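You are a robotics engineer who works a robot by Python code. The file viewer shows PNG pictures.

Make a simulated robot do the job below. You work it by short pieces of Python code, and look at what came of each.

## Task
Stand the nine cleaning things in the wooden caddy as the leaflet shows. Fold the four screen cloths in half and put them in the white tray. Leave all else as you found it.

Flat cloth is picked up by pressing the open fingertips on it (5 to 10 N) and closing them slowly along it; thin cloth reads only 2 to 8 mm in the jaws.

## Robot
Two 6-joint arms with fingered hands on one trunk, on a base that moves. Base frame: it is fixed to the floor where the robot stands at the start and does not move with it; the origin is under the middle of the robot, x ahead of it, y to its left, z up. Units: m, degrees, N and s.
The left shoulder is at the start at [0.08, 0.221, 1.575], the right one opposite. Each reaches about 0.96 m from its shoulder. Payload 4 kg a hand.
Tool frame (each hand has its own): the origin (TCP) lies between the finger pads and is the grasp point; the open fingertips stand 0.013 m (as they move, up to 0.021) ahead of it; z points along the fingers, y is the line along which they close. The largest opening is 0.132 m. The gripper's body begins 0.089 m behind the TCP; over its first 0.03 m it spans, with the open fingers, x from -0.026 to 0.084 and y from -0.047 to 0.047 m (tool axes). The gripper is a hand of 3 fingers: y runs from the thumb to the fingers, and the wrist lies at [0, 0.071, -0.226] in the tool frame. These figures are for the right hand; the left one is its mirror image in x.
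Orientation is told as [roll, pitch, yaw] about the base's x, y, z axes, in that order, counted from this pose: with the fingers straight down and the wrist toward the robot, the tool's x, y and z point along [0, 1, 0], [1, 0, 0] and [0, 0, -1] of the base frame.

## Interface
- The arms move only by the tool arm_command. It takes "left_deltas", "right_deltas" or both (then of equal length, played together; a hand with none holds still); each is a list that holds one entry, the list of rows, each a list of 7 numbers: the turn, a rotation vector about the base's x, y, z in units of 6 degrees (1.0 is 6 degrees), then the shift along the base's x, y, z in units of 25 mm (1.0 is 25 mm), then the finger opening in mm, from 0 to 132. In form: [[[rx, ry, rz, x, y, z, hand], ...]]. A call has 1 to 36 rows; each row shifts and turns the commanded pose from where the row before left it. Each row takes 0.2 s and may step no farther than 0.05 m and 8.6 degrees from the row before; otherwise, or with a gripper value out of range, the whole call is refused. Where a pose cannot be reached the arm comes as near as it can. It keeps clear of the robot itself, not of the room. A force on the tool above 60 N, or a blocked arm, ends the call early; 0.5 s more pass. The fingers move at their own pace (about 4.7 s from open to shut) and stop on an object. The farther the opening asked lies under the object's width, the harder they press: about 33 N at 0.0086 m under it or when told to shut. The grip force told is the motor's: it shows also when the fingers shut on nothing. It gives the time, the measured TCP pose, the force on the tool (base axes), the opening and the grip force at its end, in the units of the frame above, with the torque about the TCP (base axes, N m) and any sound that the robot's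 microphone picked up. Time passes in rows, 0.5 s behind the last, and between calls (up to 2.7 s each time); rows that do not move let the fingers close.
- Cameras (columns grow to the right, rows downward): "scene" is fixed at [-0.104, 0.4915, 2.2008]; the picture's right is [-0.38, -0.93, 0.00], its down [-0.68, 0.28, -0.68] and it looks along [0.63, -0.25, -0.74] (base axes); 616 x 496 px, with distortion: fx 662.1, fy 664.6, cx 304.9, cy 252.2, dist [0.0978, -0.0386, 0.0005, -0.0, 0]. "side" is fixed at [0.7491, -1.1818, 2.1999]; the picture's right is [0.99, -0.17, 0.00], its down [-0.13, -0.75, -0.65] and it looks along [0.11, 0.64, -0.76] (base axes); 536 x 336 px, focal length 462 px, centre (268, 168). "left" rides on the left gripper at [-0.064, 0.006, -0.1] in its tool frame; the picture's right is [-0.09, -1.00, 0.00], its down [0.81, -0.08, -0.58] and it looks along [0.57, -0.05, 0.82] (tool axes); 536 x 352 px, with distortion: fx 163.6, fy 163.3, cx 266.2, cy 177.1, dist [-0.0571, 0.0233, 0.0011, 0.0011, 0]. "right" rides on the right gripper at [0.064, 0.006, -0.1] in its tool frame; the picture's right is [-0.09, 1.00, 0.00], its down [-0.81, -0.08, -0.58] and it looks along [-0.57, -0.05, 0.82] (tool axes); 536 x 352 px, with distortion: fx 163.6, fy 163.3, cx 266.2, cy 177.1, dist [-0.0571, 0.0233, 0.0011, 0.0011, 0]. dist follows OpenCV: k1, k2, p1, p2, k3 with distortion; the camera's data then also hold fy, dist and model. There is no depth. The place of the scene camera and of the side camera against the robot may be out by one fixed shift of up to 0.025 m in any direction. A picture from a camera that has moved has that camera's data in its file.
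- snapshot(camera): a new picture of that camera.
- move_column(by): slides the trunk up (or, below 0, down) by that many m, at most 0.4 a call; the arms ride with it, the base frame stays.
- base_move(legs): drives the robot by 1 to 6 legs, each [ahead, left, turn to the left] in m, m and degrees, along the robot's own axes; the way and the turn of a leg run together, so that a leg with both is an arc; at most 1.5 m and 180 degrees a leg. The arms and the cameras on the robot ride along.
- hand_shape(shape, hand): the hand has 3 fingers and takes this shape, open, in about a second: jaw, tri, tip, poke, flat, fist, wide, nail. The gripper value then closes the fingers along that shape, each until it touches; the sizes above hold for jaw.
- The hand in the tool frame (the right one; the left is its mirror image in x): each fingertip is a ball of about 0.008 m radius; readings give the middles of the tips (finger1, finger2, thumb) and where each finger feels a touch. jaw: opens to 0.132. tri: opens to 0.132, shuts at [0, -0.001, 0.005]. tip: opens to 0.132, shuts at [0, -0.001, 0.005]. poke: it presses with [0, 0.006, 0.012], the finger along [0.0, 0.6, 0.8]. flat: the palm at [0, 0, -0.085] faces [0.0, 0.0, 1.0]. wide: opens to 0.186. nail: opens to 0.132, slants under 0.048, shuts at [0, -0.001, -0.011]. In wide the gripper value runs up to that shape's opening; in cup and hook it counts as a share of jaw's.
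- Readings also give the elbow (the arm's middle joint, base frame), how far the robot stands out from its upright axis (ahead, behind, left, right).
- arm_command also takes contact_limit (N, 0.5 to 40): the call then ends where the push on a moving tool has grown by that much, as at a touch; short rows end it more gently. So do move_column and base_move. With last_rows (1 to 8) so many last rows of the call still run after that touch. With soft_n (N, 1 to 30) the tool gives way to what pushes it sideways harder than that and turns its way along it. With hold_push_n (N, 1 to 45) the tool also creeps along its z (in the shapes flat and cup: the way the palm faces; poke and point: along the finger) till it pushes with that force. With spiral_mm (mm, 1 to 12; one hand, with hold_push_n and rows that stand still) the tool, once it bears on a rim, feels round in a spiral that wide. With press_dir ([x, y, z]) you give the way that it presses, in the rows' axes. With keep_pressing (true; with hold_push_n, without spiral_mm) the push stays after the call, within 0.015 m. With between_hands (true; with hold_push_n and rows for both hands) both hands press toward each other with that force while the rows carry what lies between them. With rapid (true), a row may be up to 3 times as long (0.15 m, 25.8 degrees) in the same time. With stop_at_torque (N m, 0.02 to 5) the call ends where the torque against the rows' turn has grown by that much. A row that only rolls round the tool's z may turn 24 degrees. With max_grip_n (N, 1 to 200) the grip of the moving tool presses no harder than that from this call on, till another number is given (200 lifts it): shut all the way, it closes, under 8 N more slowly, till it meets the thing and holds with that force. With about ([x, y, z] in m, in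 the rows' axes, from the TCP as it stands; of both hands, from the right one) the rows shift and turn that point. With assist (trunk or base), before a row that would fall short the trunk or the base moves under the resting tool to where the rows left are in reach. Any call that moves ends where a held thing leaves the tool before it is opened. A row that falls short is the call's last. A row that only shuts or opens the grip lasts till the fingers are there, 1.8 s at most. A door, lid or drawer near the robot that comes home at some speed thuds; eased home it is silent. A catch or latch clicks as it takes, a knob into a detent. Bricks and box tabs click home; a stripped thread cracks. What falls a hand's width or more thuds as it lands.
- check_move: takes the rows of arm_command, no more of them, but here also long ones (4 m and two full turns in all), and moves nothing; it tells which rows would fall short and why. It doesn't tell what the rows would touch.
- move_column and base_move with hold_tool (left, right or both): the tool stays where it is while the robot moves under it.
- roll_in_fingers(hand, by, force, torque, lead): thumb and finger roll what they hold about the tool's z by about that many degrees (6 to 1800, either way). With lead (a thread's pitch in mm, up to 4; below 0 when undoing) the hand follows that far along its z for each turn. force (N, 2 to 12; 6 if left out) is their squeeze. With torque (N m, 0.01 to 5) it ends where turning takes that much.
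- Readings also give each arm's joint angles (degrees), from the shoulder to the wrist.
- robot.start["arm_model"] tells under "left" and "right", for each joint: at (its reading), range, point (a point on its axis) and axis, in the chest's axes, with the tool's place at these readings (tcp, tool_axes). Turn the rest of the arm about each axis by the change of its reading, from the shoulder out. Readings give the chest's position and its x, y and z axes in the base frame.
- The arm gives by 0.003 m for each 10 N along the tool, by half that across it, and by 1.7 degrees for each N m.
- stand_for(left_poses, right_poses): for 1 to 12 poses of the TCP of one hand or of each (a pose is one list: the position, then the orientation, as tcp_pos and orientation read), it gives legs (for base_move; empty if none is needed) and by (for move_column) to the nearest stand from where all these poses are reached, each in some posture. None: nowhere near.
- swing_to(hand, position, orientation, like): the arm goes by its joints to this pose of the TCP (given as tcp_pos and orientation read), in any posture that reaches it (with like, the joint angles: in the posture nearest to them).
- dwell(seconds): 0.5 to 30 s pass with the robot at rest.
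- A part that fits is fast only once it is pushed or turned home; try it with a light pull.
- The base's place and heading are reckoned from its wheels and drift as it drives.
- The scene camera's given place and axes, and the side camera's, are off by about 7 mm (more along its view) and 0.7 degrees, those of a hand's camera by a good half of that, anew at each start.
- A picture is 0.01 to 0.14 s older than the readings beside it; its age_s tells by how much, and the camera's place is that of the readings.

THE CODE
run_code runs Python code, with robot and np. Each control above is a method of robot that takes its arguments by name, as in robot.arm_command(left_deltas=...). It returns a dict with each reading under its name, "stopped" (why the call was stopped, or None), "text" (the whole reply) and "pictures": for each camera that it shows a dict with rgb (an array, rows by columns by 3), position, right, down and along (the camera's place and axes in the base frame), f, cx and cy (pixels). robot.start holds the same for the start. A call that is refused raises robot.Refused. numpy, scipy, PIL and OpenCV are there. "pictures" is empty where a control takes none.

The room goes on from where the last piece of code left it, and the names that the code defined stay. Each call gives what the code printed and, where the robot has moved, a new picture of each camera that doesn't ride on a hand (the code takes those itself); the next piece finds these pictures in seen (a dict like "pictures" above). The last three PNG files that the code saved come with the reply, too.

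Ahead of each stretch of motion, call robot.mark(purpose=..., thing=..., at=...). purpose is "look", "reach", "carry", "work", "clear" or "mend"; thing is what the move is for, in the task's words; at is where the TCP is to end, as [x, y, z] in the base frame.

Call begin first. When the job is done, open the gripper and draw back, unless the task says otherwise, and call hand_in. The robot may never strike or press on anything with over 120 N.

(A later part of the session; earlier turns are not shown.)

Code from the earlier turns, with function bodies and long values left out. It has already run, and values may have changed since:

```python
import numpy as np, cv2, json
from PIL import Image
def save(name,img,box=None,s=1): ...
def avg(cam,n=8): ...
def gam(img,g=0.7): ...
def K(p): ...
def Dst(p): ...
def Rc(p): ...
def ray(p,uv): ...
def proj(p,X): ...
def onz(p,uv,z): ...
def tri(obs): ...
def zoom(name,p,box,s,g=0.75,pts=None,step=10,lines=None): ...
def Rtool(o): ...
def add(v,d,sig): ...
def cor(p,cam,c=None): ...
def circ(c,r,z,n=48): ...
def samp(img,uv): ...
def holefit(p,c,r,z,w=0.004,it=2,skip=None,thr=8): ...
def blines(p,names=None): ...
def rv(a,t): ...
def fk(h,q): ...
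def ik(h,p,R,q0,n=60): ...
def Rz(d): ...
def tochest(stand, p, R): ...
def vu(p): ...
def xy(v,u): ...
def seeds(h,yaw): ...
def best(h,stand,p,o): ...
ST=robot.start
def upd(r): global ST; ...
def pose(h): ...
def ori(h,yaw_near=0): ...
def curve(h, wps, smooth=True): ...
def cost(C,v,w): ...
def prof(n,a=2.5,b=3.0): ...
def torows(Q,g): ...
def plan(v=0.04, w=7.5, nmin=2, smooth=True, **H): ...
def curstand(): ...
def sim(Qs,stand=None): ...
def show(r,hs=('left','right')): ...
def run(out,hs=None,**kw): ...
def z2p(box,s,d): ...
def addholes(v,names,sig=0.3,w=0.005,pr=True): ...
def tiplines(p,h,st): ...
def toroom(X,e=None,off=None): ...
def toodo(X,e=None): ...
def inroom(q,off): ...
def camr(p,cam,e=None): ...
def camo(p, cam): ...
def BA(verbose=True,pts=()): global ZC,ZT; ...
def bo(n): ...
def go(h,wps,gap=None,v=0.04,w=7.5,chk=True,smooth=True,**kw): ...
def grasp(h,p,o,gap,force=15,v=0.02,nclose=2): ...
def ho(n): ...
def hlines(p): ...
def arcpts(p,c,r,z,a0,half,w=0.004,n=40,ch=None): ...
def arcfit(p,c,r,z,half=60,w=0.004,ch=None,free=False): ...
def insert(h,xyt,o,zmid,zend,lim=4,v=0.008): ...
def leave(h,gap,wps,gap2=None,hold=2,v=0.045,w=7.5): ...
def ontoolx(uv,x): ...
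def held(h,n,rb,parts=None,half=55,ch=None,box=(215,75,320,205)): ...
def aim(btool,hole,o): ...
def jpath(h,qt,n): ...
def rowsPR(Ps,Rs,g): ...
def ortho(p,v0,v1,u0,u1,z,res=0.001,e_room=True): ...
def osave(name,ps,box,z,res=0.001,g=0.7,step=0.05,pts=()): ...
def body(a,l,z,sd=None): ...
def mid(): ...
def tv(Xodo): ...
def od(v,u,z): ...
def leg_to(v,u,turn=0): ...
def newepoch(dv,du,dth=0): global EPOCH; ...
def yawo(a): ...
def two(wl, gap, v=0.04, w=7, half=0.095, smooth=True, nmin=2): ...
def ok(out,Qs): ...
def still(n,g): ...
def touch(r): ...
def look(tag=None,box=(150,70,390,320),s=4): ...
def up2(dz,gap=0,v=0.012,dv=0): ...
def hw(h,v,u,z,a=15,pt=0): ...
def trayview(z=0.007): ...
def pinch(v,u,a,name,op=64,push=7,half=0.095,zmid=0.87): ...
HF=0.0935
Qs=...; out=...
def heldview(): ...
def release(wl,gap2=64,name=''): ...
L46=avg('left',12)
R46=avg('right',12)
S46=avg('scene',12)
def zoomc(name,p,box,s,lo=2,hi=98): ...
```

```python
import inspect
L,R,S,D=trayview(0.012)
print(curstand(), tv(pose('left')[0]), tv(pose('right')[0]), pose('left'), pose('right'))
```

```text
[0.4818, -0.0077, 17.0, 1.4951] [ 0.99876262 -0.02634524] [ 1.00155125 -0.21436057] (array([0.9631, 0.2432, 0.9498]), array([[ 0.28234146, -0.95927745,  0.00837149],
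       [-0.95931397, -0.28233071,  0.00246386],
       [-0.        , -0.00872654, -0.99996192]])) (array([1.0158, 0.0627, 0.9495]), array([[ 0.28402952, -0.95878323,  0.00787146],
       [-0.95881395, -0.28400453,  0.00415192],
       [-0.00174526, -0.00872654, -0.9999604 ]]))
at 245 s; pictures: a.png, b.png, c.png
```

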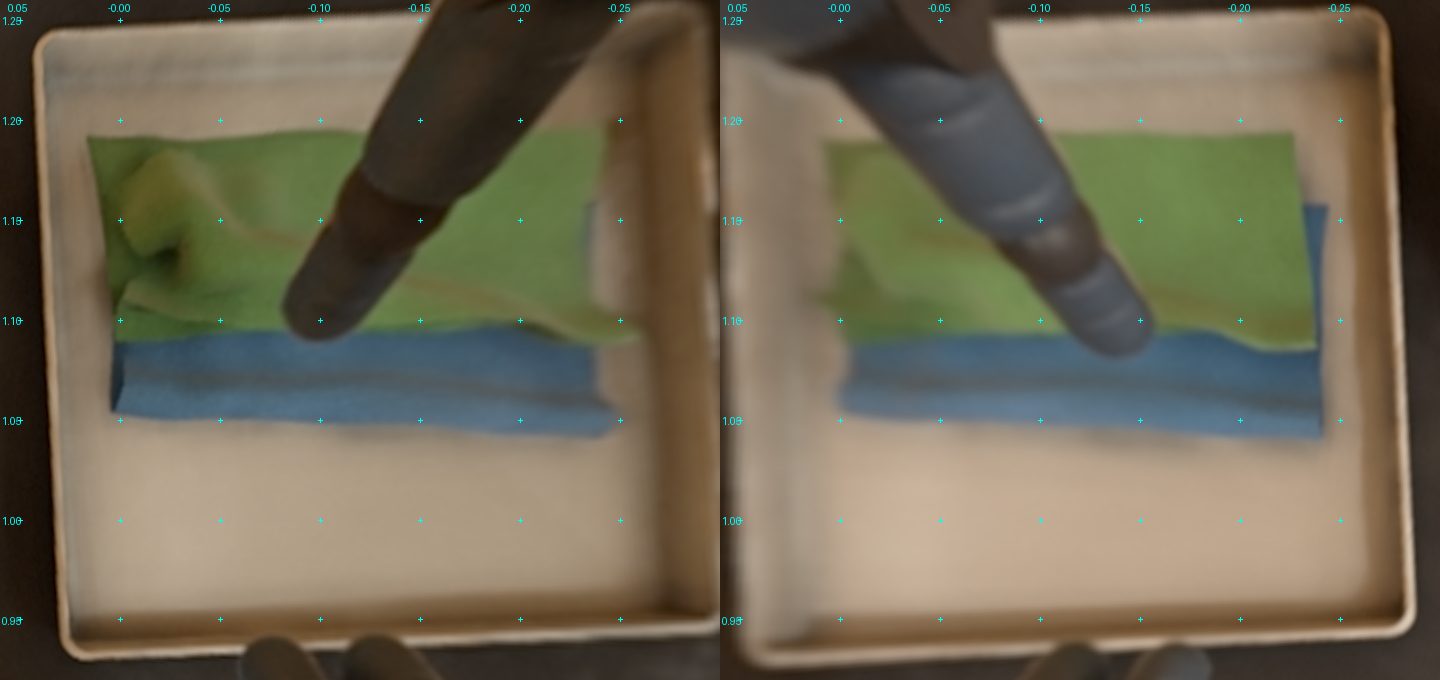

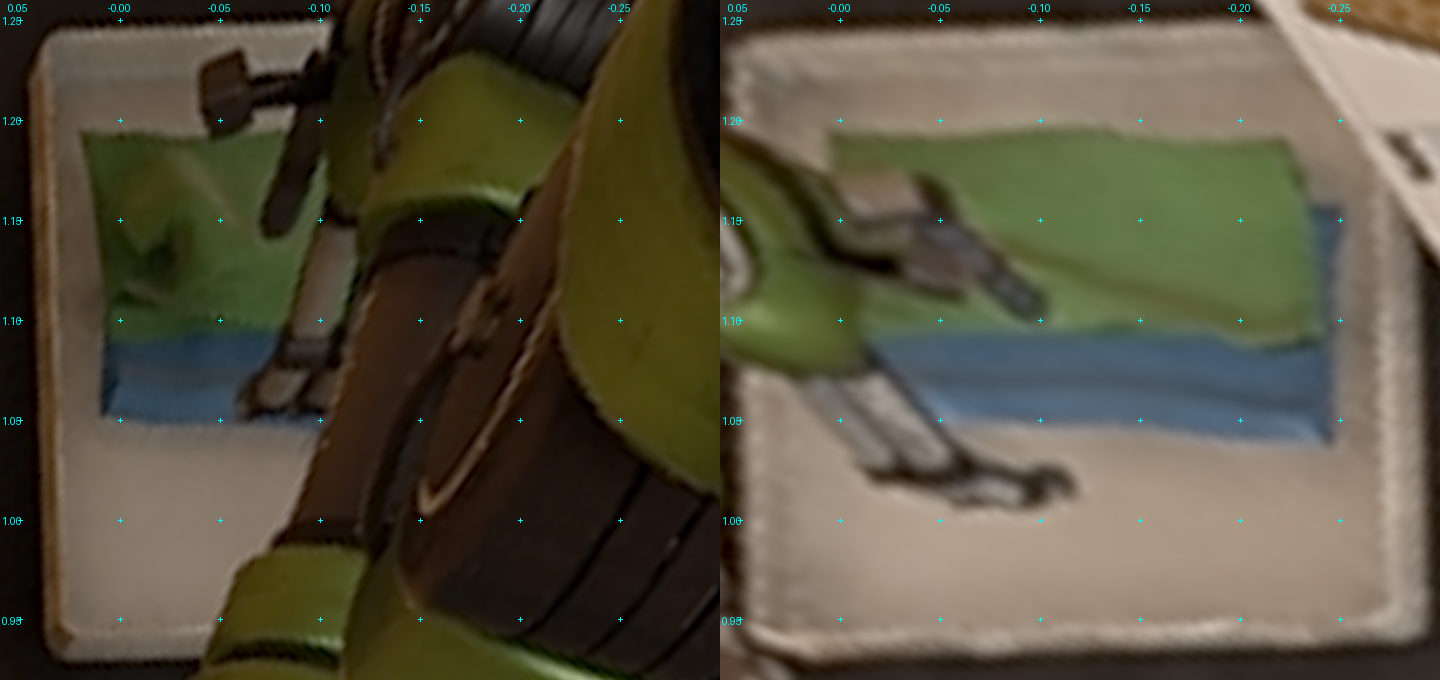

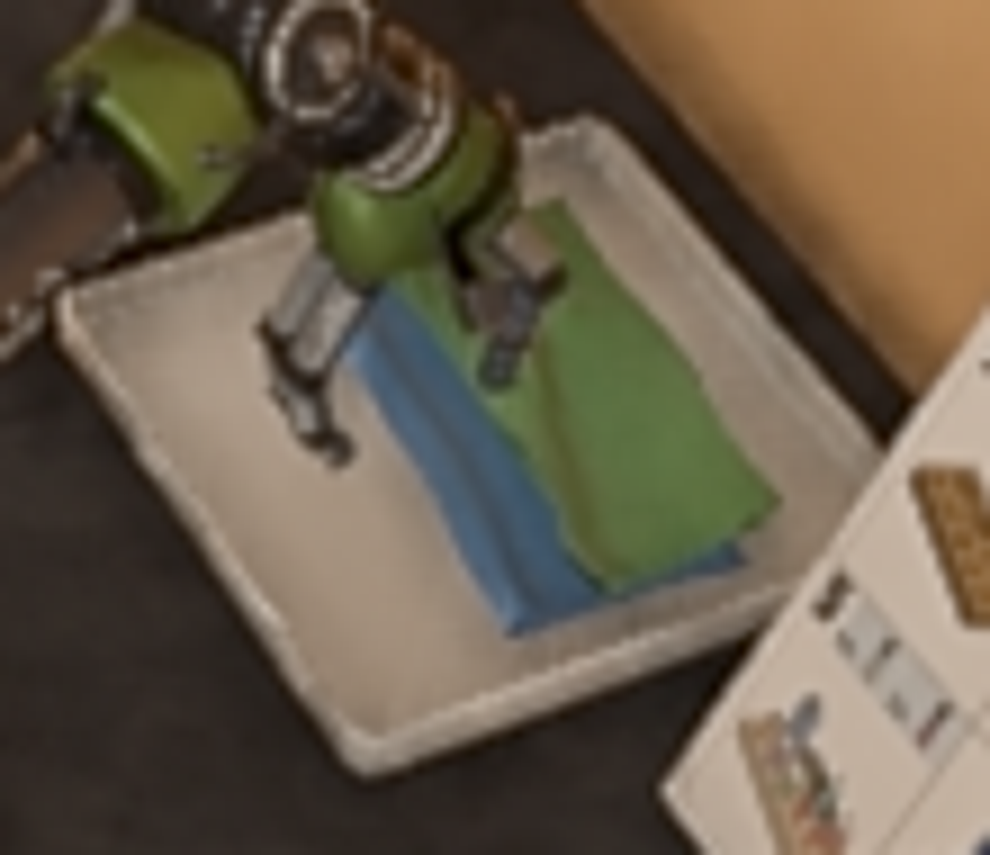

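```python
L=avg('left',12); R=avg('right',12); S=avg('scene',12); D=avg('side',12)
Lr=camr(L,'left'); Rr=camr(R,'right'); Sr=camr(S,'scene')
for nm,c in(('L',Lr),('R',Rr),('S',Sr)):
    print(nm, c['position'], vu(c['position']), proj(c,np.array([*xy(1.15,-0.02),0.82])))
```

```text
L [0.94840681 0.28515607 1.04503674] [0.98989445 0.02997387] [[375.2602434  123.80689873]]
R [ 1.03205841 -0.00600288  1.05160588] [ 0.99533822 -0.27291471] [[203.0820026  215.09665898]]
S [-0.10261811  0.4838581   2.17785533] [0.02611021 0.49393055] [[206.97324483 262.40615072]]
at 245 s; pictures: none, as the robot has not moved
```

```python
zoomc('a.png',L,(320,85,410,185),10)
zoomc('b.png',S,(180,240,235,295),16)
zoomc('c.png',R,(150,60,260,260),5)
```

```text
at 245 s; pictures: a.png, b.png, c.png
```

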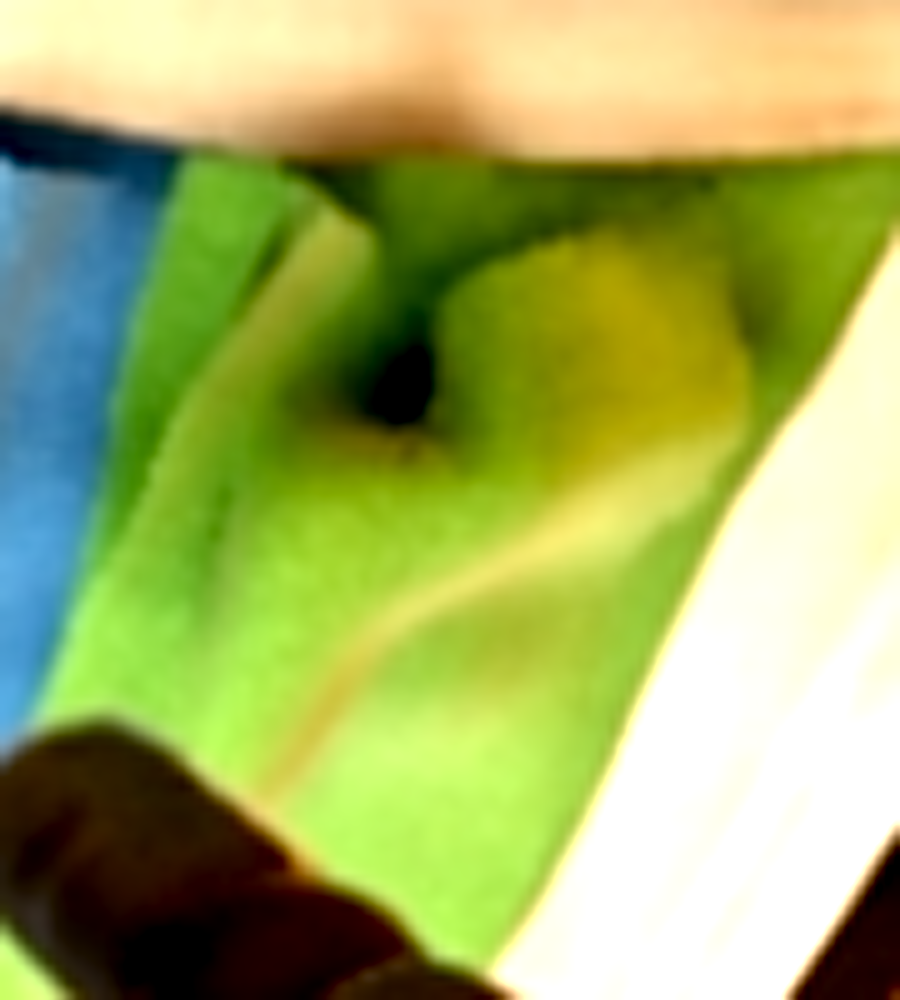

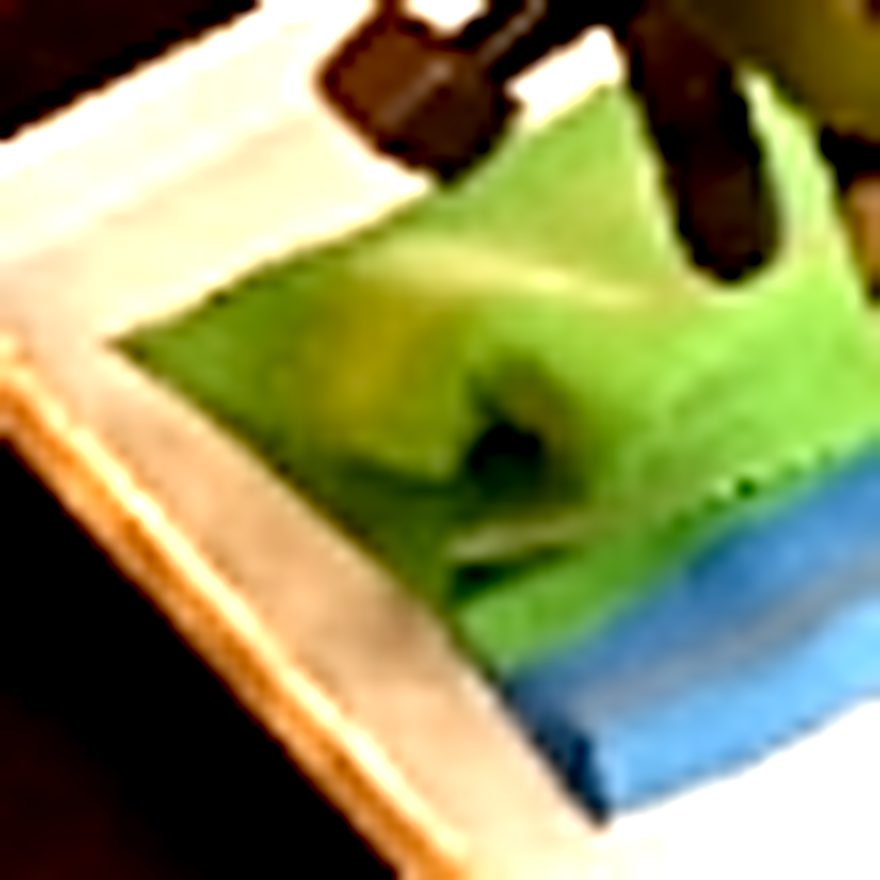

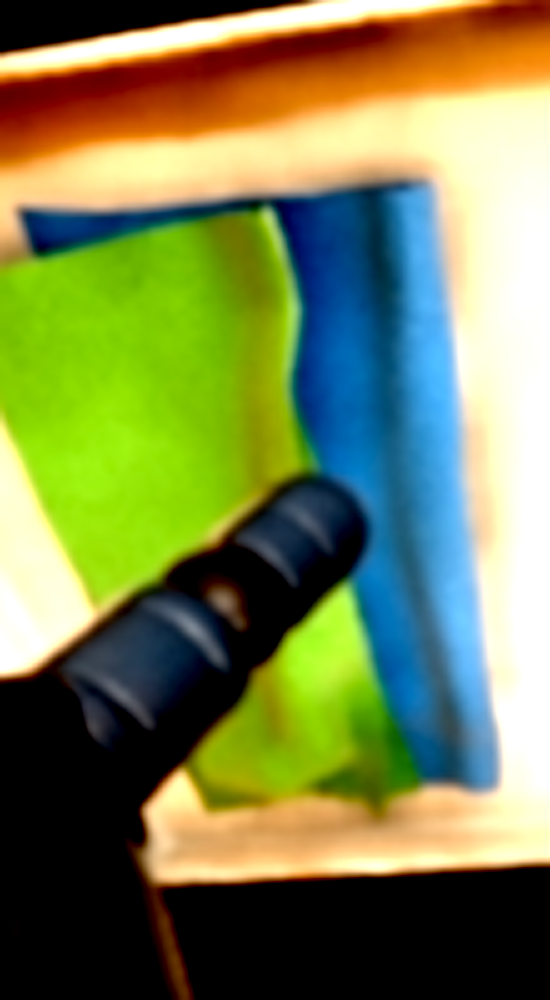

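```python
print({k:v for k,v in ST.items() if 'tip' in k or 'open' in k})
for h in('left','right'):
    p,Rm=pose(h)
    for k,v in ST.items():
        if k.startswith(h) and 'tip' in k:
            try:
                print(h,k,[np.round(Rm.T@(np.array(x)-p),4) for x in (v.values() if isinstance(v,dict) else v)])
            except Exception as e: print(e)
for pt in(-10,0,10):
    out,Qs=two([(1.09,-0.1215,0.89,13,pt),(1.095,-0.1215,0.829,13,pt)],44,half=0.092); print(pt); sim(Qs)
for vv,pt in((1.2,20),(1.22,25),(1.22,32),(1.24,30),(1.24,38)):
    out,Qs=two([(1.1,-0.12,0.96,16.5,10),(vv,-0.12,0.935,16.5,pt)],0,half=0.092); print(vv,pt); sim(Qs)
```

```text
{'left_fingertips': [[-0.0116, 0.0394, 0.0052], [0.0117, 0.0399, 0.005], [-0.0002, -0.0413, 0.0045]], 'right_fingertips': [[0.0118, 0.0396, 0.0054], [-0.0119, 0.0398, 0.0051], [0.0, -0.041, 0.0042]]}
left left_fingertips [array([-0.0797,  1.0008,  0.9359]), array([-0.0736,  0.9783,  0.9363]), array([0.0009, 1.0126, 0.9365])]
right right_fingertips [array([-0.2614,  0.9774,  0.9361]), array([-0.2683,  1.0001,  0.9362]), array([-0.1874,  1.0116,  0.9368])]
-10
left rows 7 min margin 4 at 4 max err 0.0001 elbow z 1.12 q end [ -14.   29.   45.   -7.  -46. -166.]
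right rows 7 min margin 12 at 2 max err 0.0000 elbow z 1.12 q end [ -14.   27.   50.  -12.  -49. -156.]
0
left rows 7 min margin 6 at 4 max err 0.0000 elbow z 1.12 q end [ -15.   21.   57.  -11.  -40. -163.]
right rows 7 min margin 13 at 0 max err 0.0000 elbow z 1.12 q end [ -16.   19.   60.  -18.  -43. -151.]
10
left rows 7 min margin 9 at 3 max err 0.0000 elbow z 1.12 q end [ -15.   15.   64.  -18.  -31. -157.]
right rows 7 min margin 13 at 0 max err 0.0000 elbow z 1.12 q end [ -17.   14.   66.  -29.  -35. -142.]
1.2 20
left rows 8 min margin 10 at 0 max err 0.0000 elbow z 1.12 q end [ -14.   23.   65.  -24.  -32. -152.]
right rows 8 min margin 12 at 3 max err 0.0000 elbow z 1.12 q end [ -14.   23.   66.  -24.  -32. -153.]
1.22 25
left rows 8 min margin 10 at 1 max err 0.0001 elbow z 1.12 q end [ -14.   25.   61.  -32.  -25. -145.]
right rows 8 min margin 12 at 3 max err 0.0001 elbow z 1.12 q end [ -14.   24.   62.  -31.  -25. -145.]
1.22 32
left rows 9 min margin 10 at 1 max err 0.0001 elbow z 1.12 q end [ -15.   22.   62.  -48.  -19. -128.]
right rows 9 min margin 12 at 3 max err 0.0001 elbow z 1.12 q end [ -14.   21.   63.  -48.  -19. -129.]
1.24 30
left rows 9 min margin 10 at 1 max err 0.0001 elbow z 1.12 q end [ -14.   26.   56.  -46.  -19. -131.]
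right rows 9 min margin 12 at 3 max err 0.0001 elbow z 1.12 q end [ -14.   26.   57.  -45.  -18. -132.]
1.24 38
left rows 10 min margin 10 at 1 max err 0.0001 elbow z 1.12 q end [-15.  24.  56. -82. -15. -95.]
right rows 10 min margin 12 at 3 max err 0.0001 elbow z 1.12 q end [-14.  23.  56. -81. -14. -96.]
at 245 s; pictures: none, as the robot has not moved
```

```python
HF=0.092
out,Qs=two([(1.085,-0.1215,0.905,13.5,2),(1.096,-0.1215,0.862,13.5,2)],44,half=HF,v=0.035); sim(Qs); ok(out,Qs)
robot.mark(purpose='mend',thing='green screen cloth',at=[*map(float,od(1.096,-0.1215,0.829))])
run(out)
L2=avg('left',8); R2=avg('right',8)
tp=[]
for h in('left','right'):
    p,Rm=pose(h)
    for x in ST[h+'_fingertips']: tp.append(tv(p+Rm@np.array(x)))
print(np.round(tp,3))
osave('a.png',[camr(L2,'left'),camr(R2,'right')],(1.0,1.24,-0.29,0.05),0.824,res=0.0004,g=0.6,pts=tp)
zoom('b.png',L2,(170,20,430,260),4,step=0,g=.6); zoom('c.png',R2,(106,20,366,260),4,step=0,g=.6)
```

```text
left rows 7 min margin 7 at 4 max err 0.0000 elbow z 1.12 q end [ -15.   18.   67.  -11.  -44. -163.]
right rows 7 min margin 13 at 0 max err 0.0000 elbow z 1.12 q end [ -16.   17.   69.  -17.  -47. -153.]
t 246.8 stopped None base [0.4818, -0.0077, 17.0] chest z 1.4951
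  left [1.0592, 0.267, 0.8618] [-0.1, 1.7, -166.2] F [0.2, -0.1, 0.3] T [0.0, 0.04, -0.01] gap 0.0434 grip 0.1 q [-14.7, 18.2, 0.0, 67.4, -10.9, -44.9, -163.7]
  right [1.1045, 0.088, 0.8623] [-0.1, 1.8, -166.2] F [-0.3, -6.5, 1.4] T [0.97, -0.03, 0.29] gap 0.0432 grip 0.0 q [-15.9, 16.9, 0.0, 69.4, -17.3, -47.2, -153.5]
[[ 1.068 -0.016]
 [ 1.069 -0.04 ]
 [ 1.129 -0.03 ]
 [ 1.063 -0.225]
 [ 1.065 -0.201]
 [ 1.125 -0.214]]
at 247 s; pictures: scene, side, a.png, b.png, c.png
```

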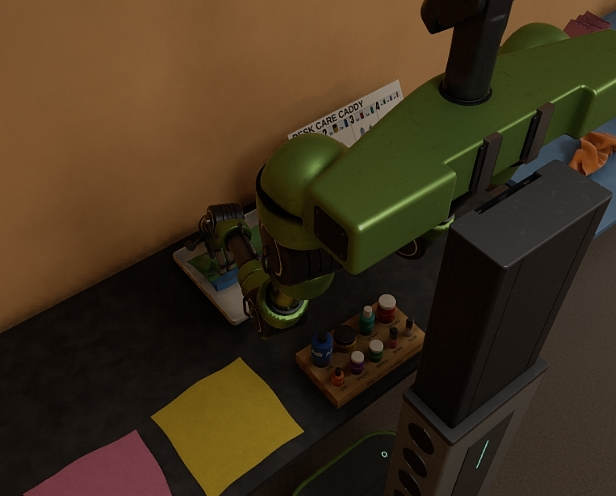

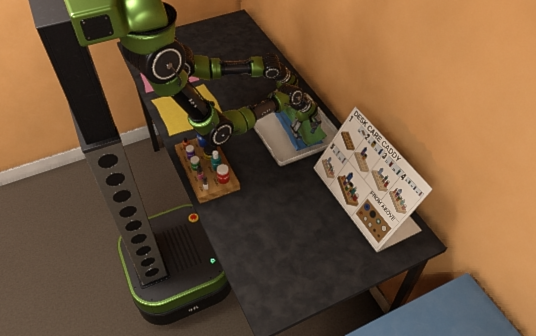

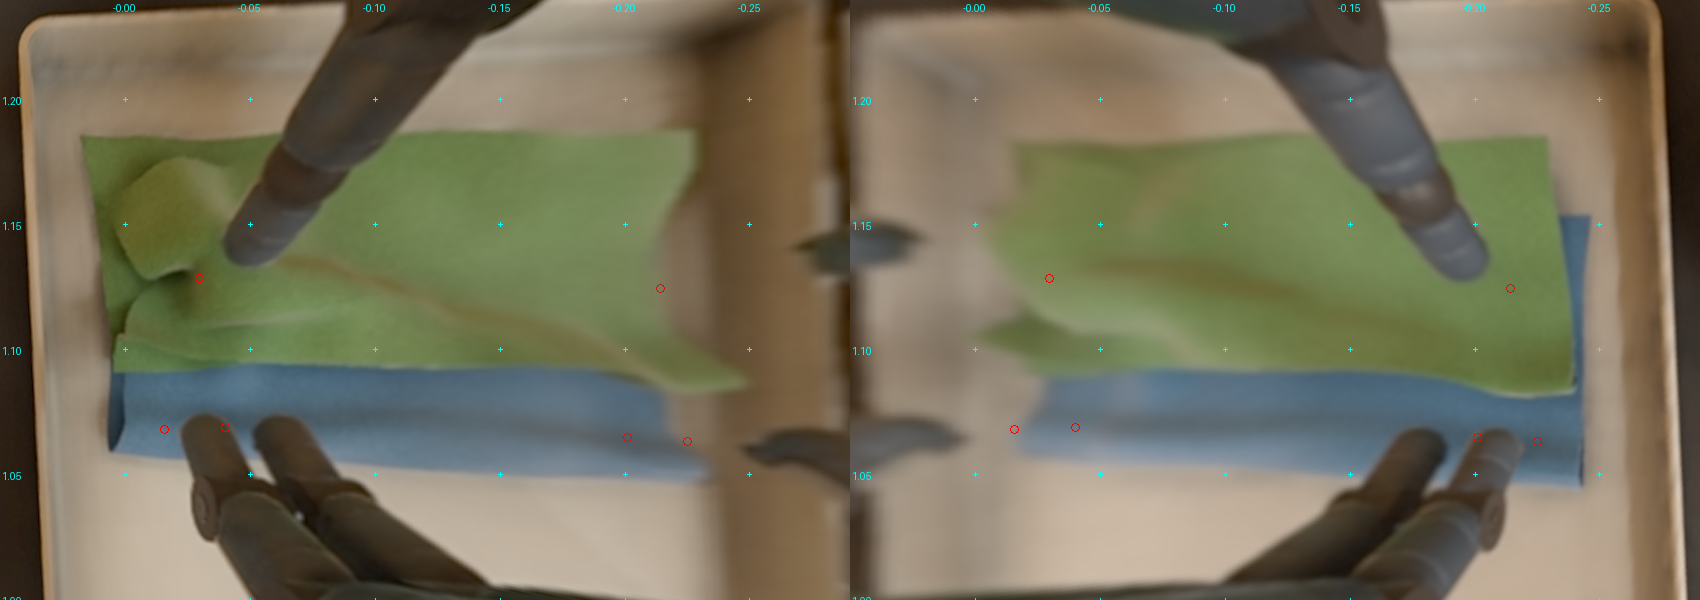

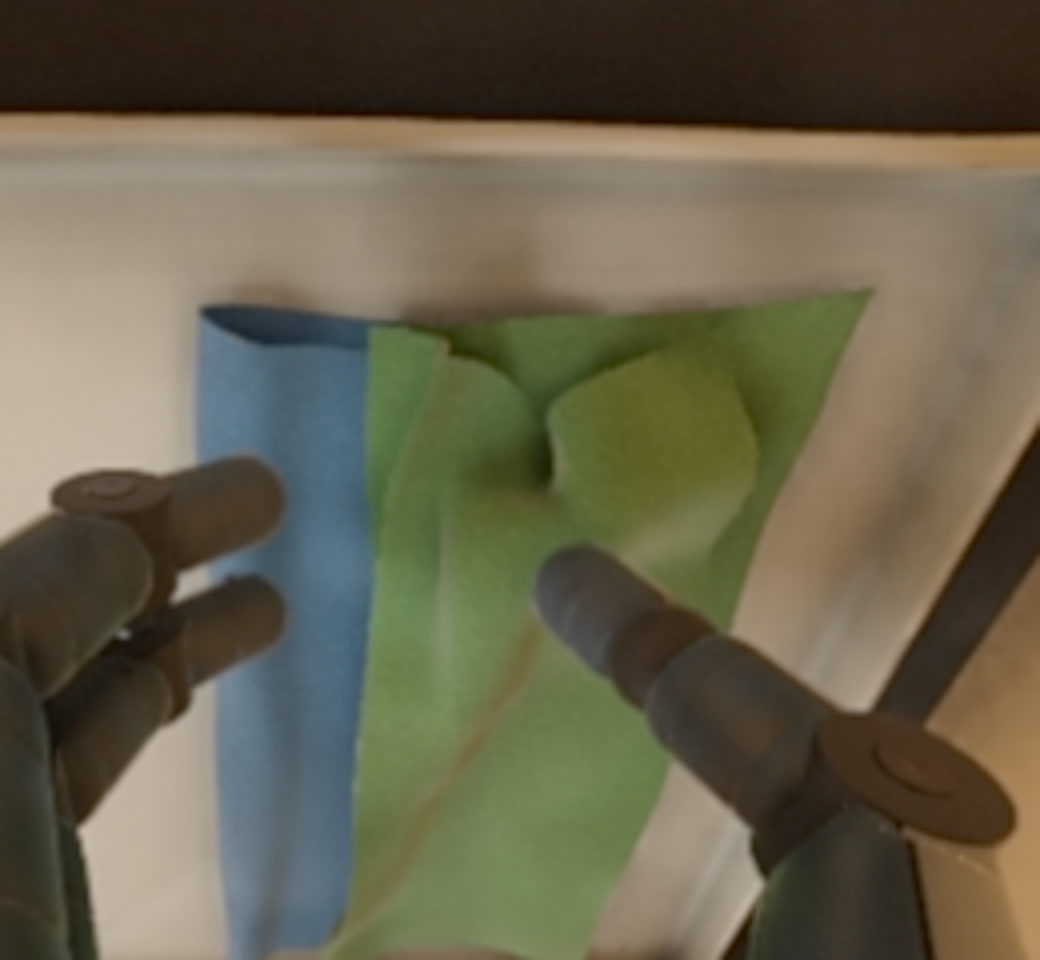

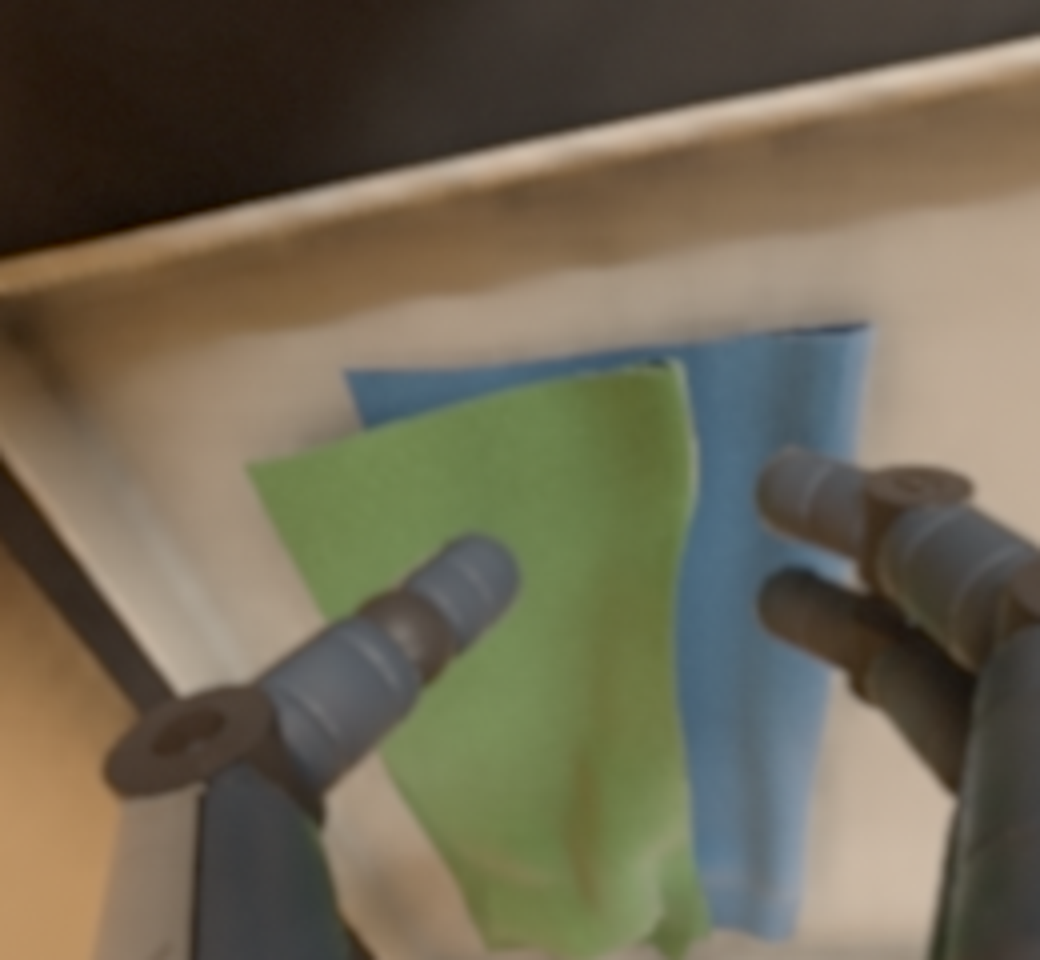

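```python
out,Qs=plan(v=0.015,left=([hw('left',1.102,-0.030,0.8250,13.5,-2)],28),right=([hw('right',1.093,-0.213,0.8285,13.5,0)],28))
sim(Qs); ok(out,Qs)
for h in('left','right'): out[h+'_deltas'][0]+=still(2,28)+still(3,0)
robot.mark(purpose='mend',thing='green screen cloth',at=[*map(float,od(1.097,-0.1215,0.827))])
r=run(out); touch(r)
L2=avg('left',8); R2=avg('right',8)
osave('a.png',[camr(L2,'left'),camr(R2,'right')],(1.0,1.24,-0.29,0.05),0.812,res=0.0004,g=0.6)
zoom('b.png',L2,(170,20,430,260),4,step=0,g=.6); zoom('c.png',R2,(106,20,366,260),4,step=0,g=.6)
```

```text
left rows 5 min margin 8 at 0 max err 0.0001 elbow z 1.15 q end [ -14.   24.   53.  -11.  -40. -163.]
right rows 5 min margin 19 at 0 max err 0.0000 elbow z 1.15 q end [ -16.   20.   59.  -18.  -42. -152.]
t 250.4 stopped None base [0.4818, -0.0077, 17.0] chest z 1.4951
  left [1.0639, 0.2666, 0.8263] [0.0, -1.9, -166.2] F [-0.6, 0.2, 1.7] T [0.01, -0.06, -0.02] gap 0.0 grip 24.9 q [-14.4, 23.5, 0.0, 54.1, -10.6, -40.3, -163.0]
  right [1.1033, 0.0886, 0.8282] [-0.1, -0.1, -166.2] F [-0.4, -6.2, 1.5] T [0.93, -0.03, 0.27] gap 0.0 grip 25.3 q [-15.7, 19.5, 0.0, 60.1, -17.9, -42.6, -151.8]
{'left_mean force': [-0.23, -0.12, 0.41], 'left_fingertips': [[-0.0122, 0.0052, 0.0075], [0.0121, 0.0046, 0.0046], [0.0005, -0.0083, 0.0049]], 'right_mean force': [-0.15, -6.49, 1.66], 'right_fingertips': [[0.0122, 0.0025, 0.0057], [-0.0118, 0.0024, 0.0066], [-0.0005, -0.0075, 0.0039]]}
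at 250 s; pictures: scene, side, a.png, b.png, c.png
```

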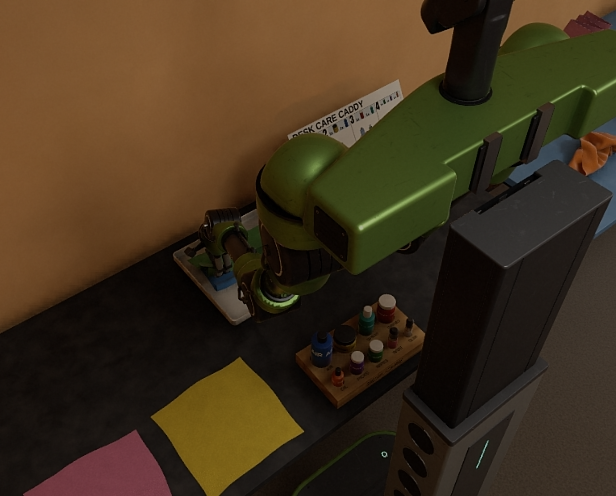

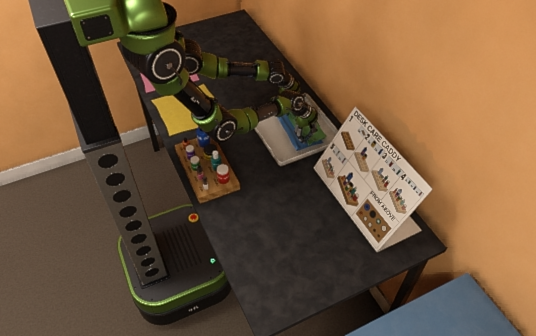

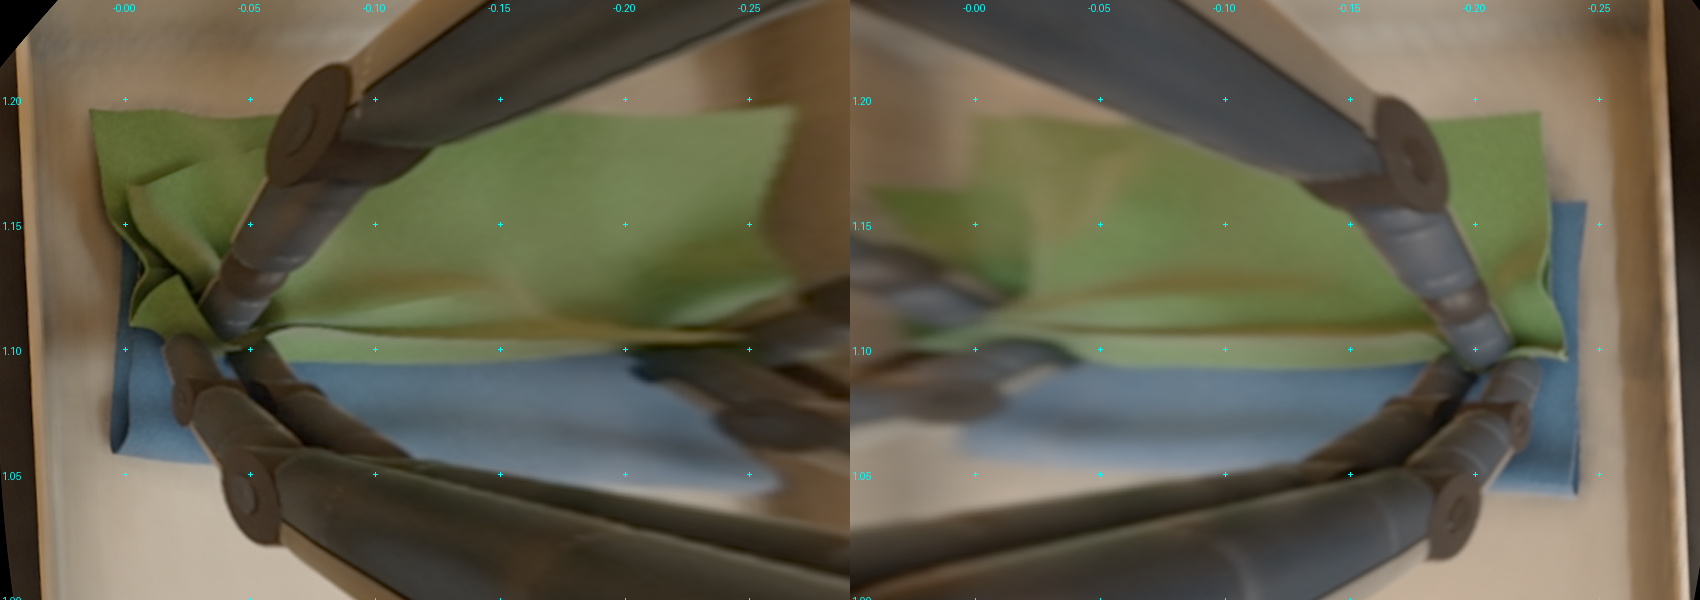

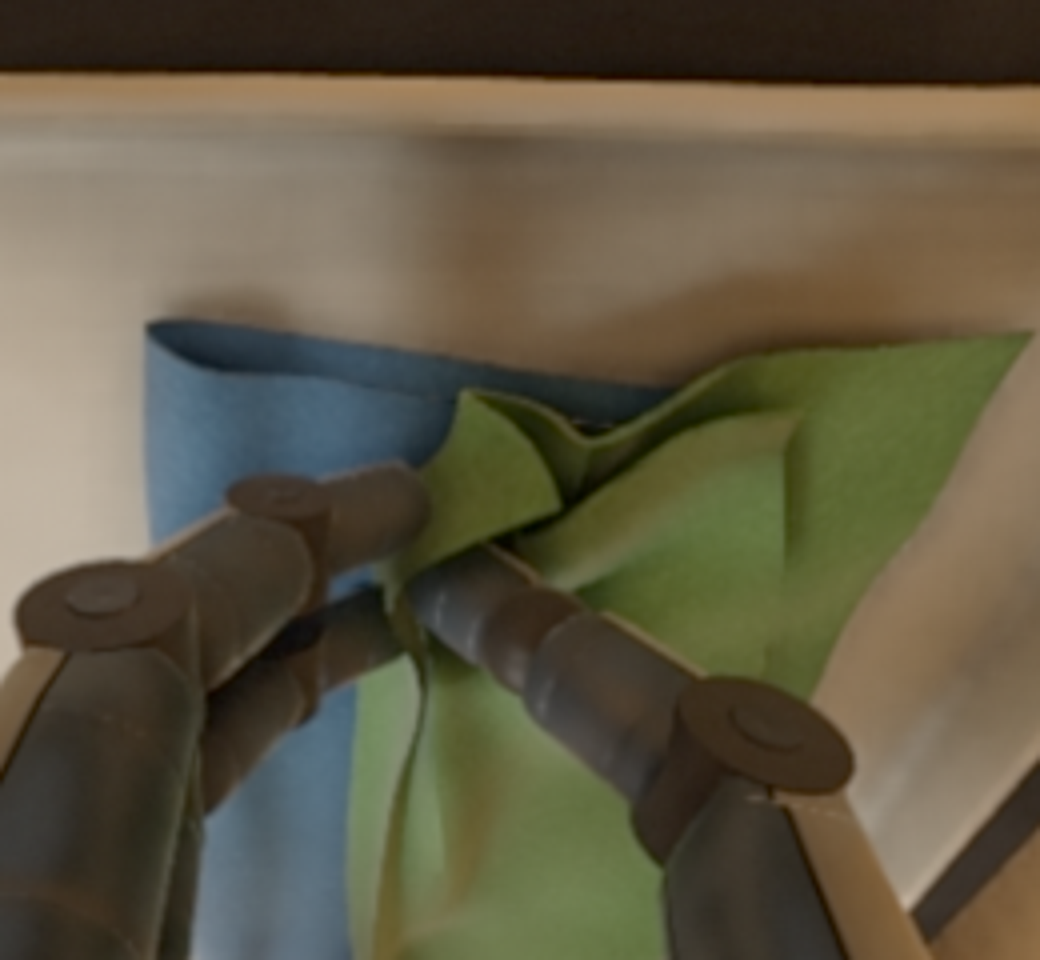

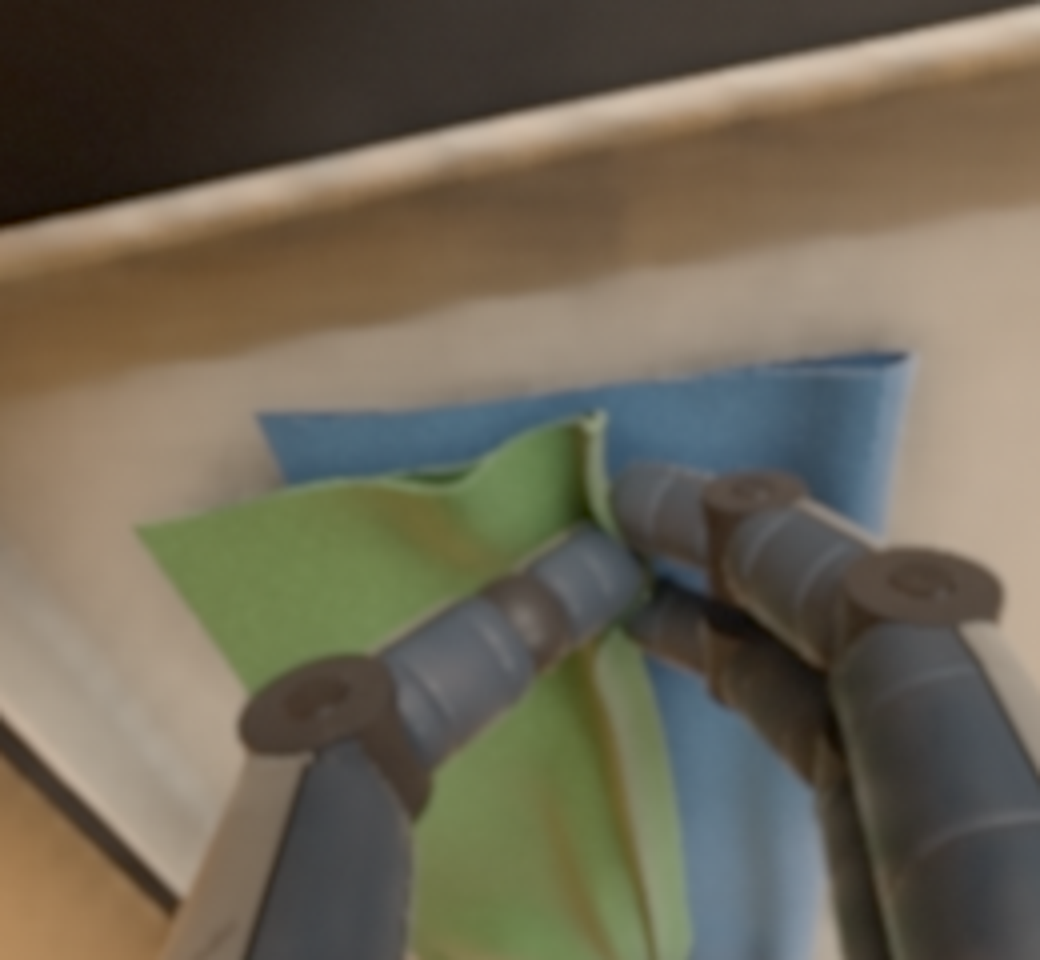

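```python
out,Qs=two([(1.108,-0.1215,0.855,14,3),(1.145,-0.1215,0.905,15.5,12),(1.20,-0.1215,0.948,16.5,20)],0,half=0.0925,v=0.012,w=3)
sim(Qs); ok(out,Qs)
robot.mark(purpose='mend',thing='green screen cloth',at=[*map(float,od(1.20,-0.1215,0.948))])
r=run(out); touch(r)
L,R,S,D=heldview()
zoom('b.png',D,(240,80,350,175),9,step=0)
```

```text
left rows 17 min margin 9 at 0 max err 0.0001 elbow z 1.15 q end [ -14.   23.   68.  -22.  -34. -154.]
right rows 17 min margin 17 at 13 max err 0.0001 elbow z 1.15 q end [ -14.   23.   68.  -22.  -34. -155.]
t 254.2 stopped None base [0.4818, -0.0077, 17.0] chest z 1.4951
  left [1.1555, 0.293, 0.9469] [0.1, 19.7, -163.1] F [0.0, -2.9, -0.7] T [0.15, -0.12, 0.09] gap 0.0 grip 25.1 q [-14.5, 23.2, 0.0, 68.5, -22.1, -34.6, -154.1]
  right [1.2092, 0.1167, 0.9473] [0.0, 20.0, -163.3] F [0.3, -4.6, -0.2] T [0.81, 0.1, 0.58] gap 0.0 grip 25.0 q [-13.9, 22.7, 0.0, 69.1, -22.2, -34.5, -154.2]
{'left_fingertips': [[-0.0121, 0.0042, 0.0056], [0.0121, 0.0046, 0.0046], [-0.0001, -0.0071, 0.0043]], 'right_fingertips': [[0.0122, 0.0025, 0.0057], [-0.0118, 0.0024, 0.0066], [0.0002, -0.0072, 0.004]]}
at 255 s; pictures: scene, side, a.png, c.png, b.png
```

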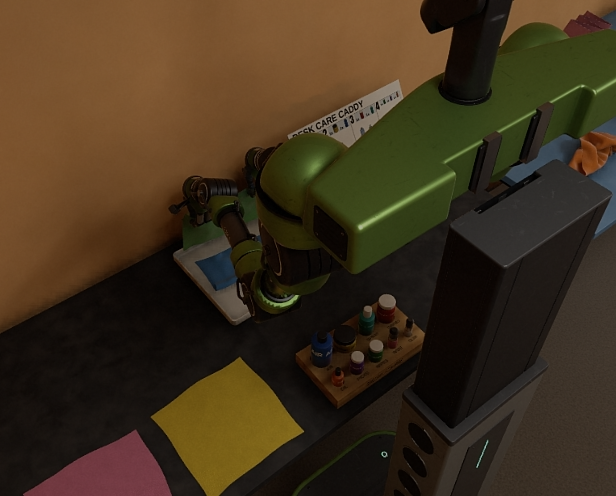

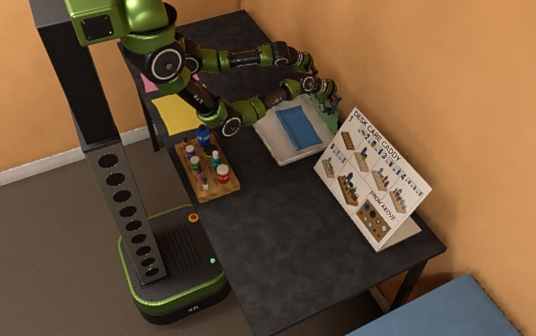

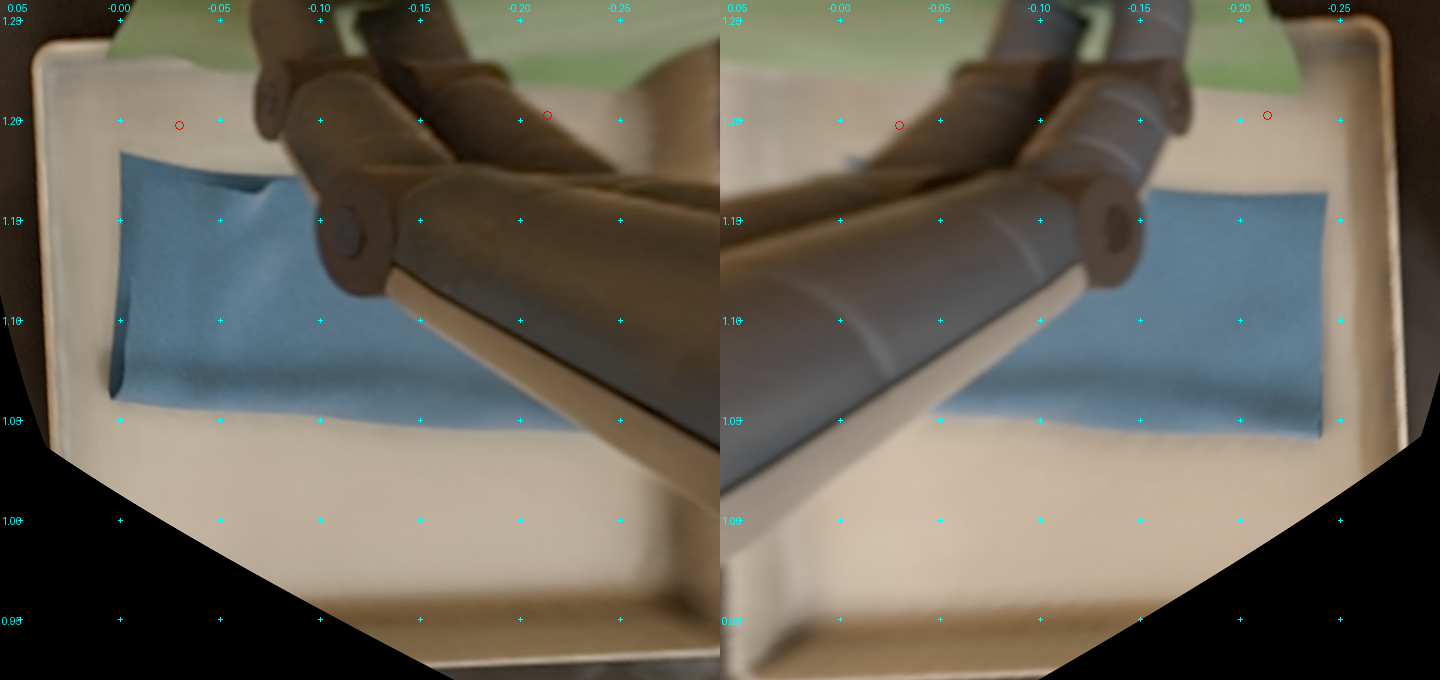

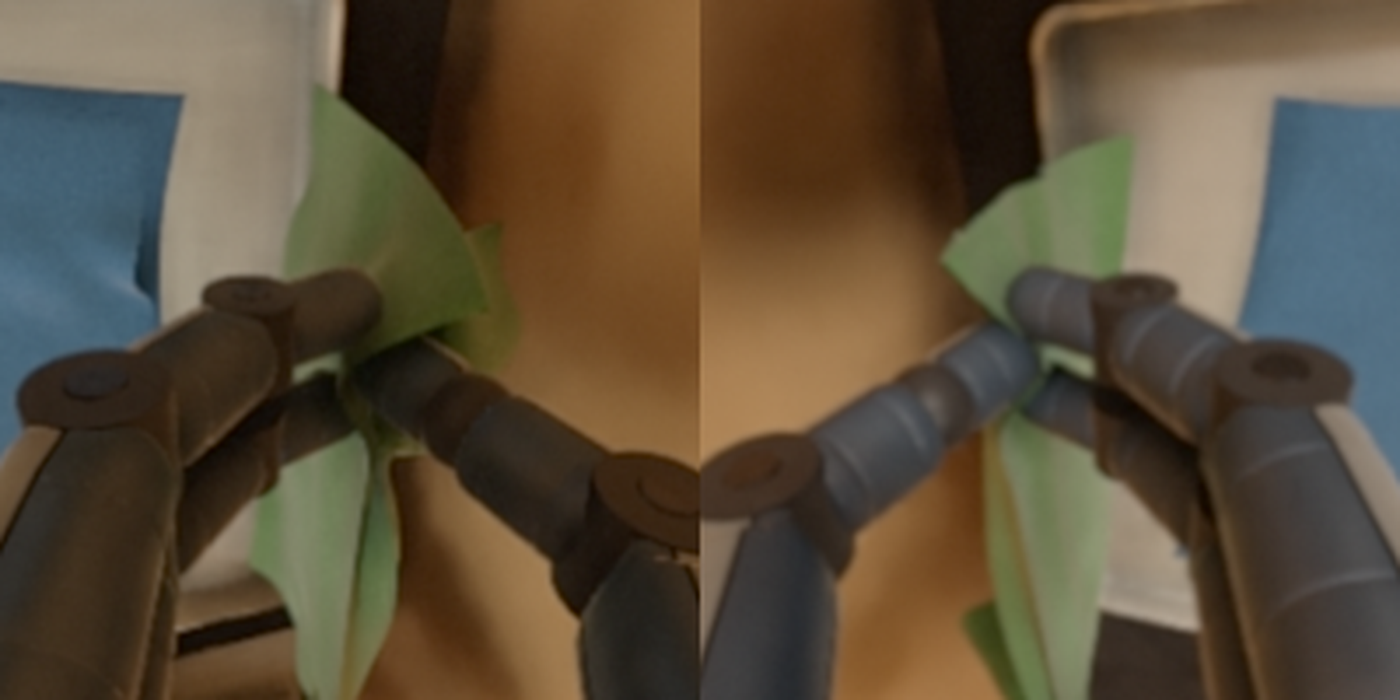

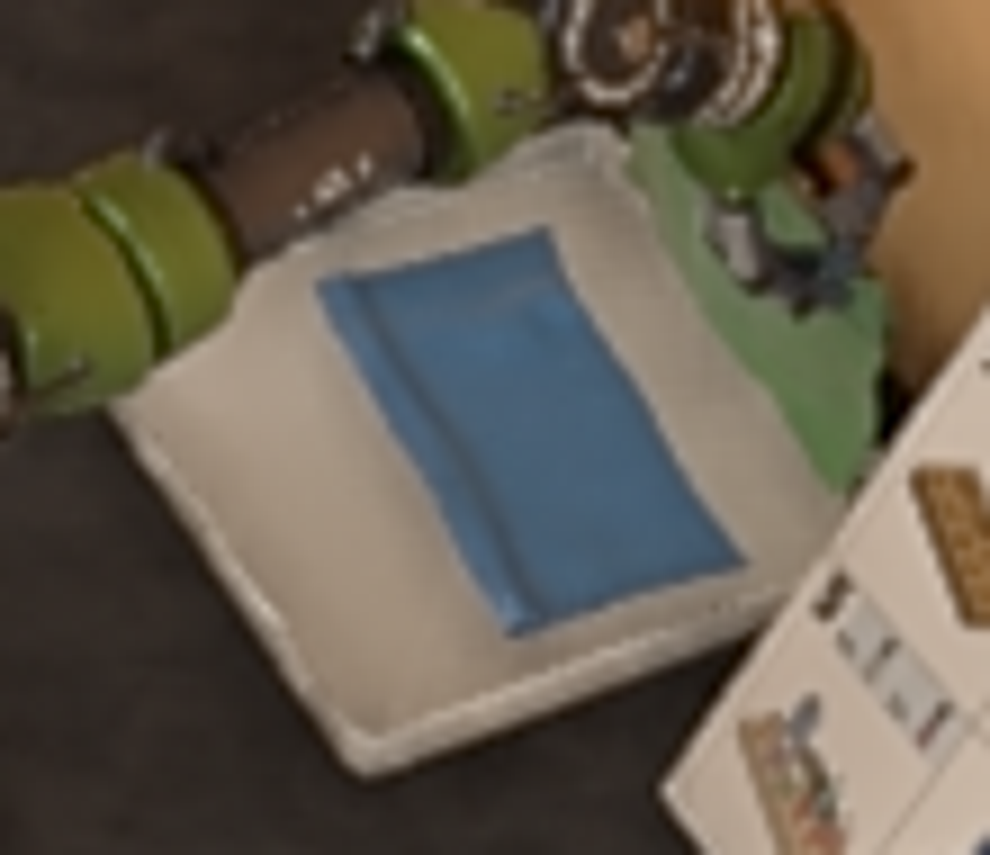

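```python
L=avg('left',12); R=avg('right',12); S=avg('scene',12); D=avg('side',12)
zoom('a.png',L,(220,70,340,290),5,g=.6); zoom('b.png',R,(200,80,320,300),5,g=.6); zoom('c.png',S,(165,180,255,270),11,g=.6)
```

```text
at 255 s; pictures: a.png, b.png, c.png
```

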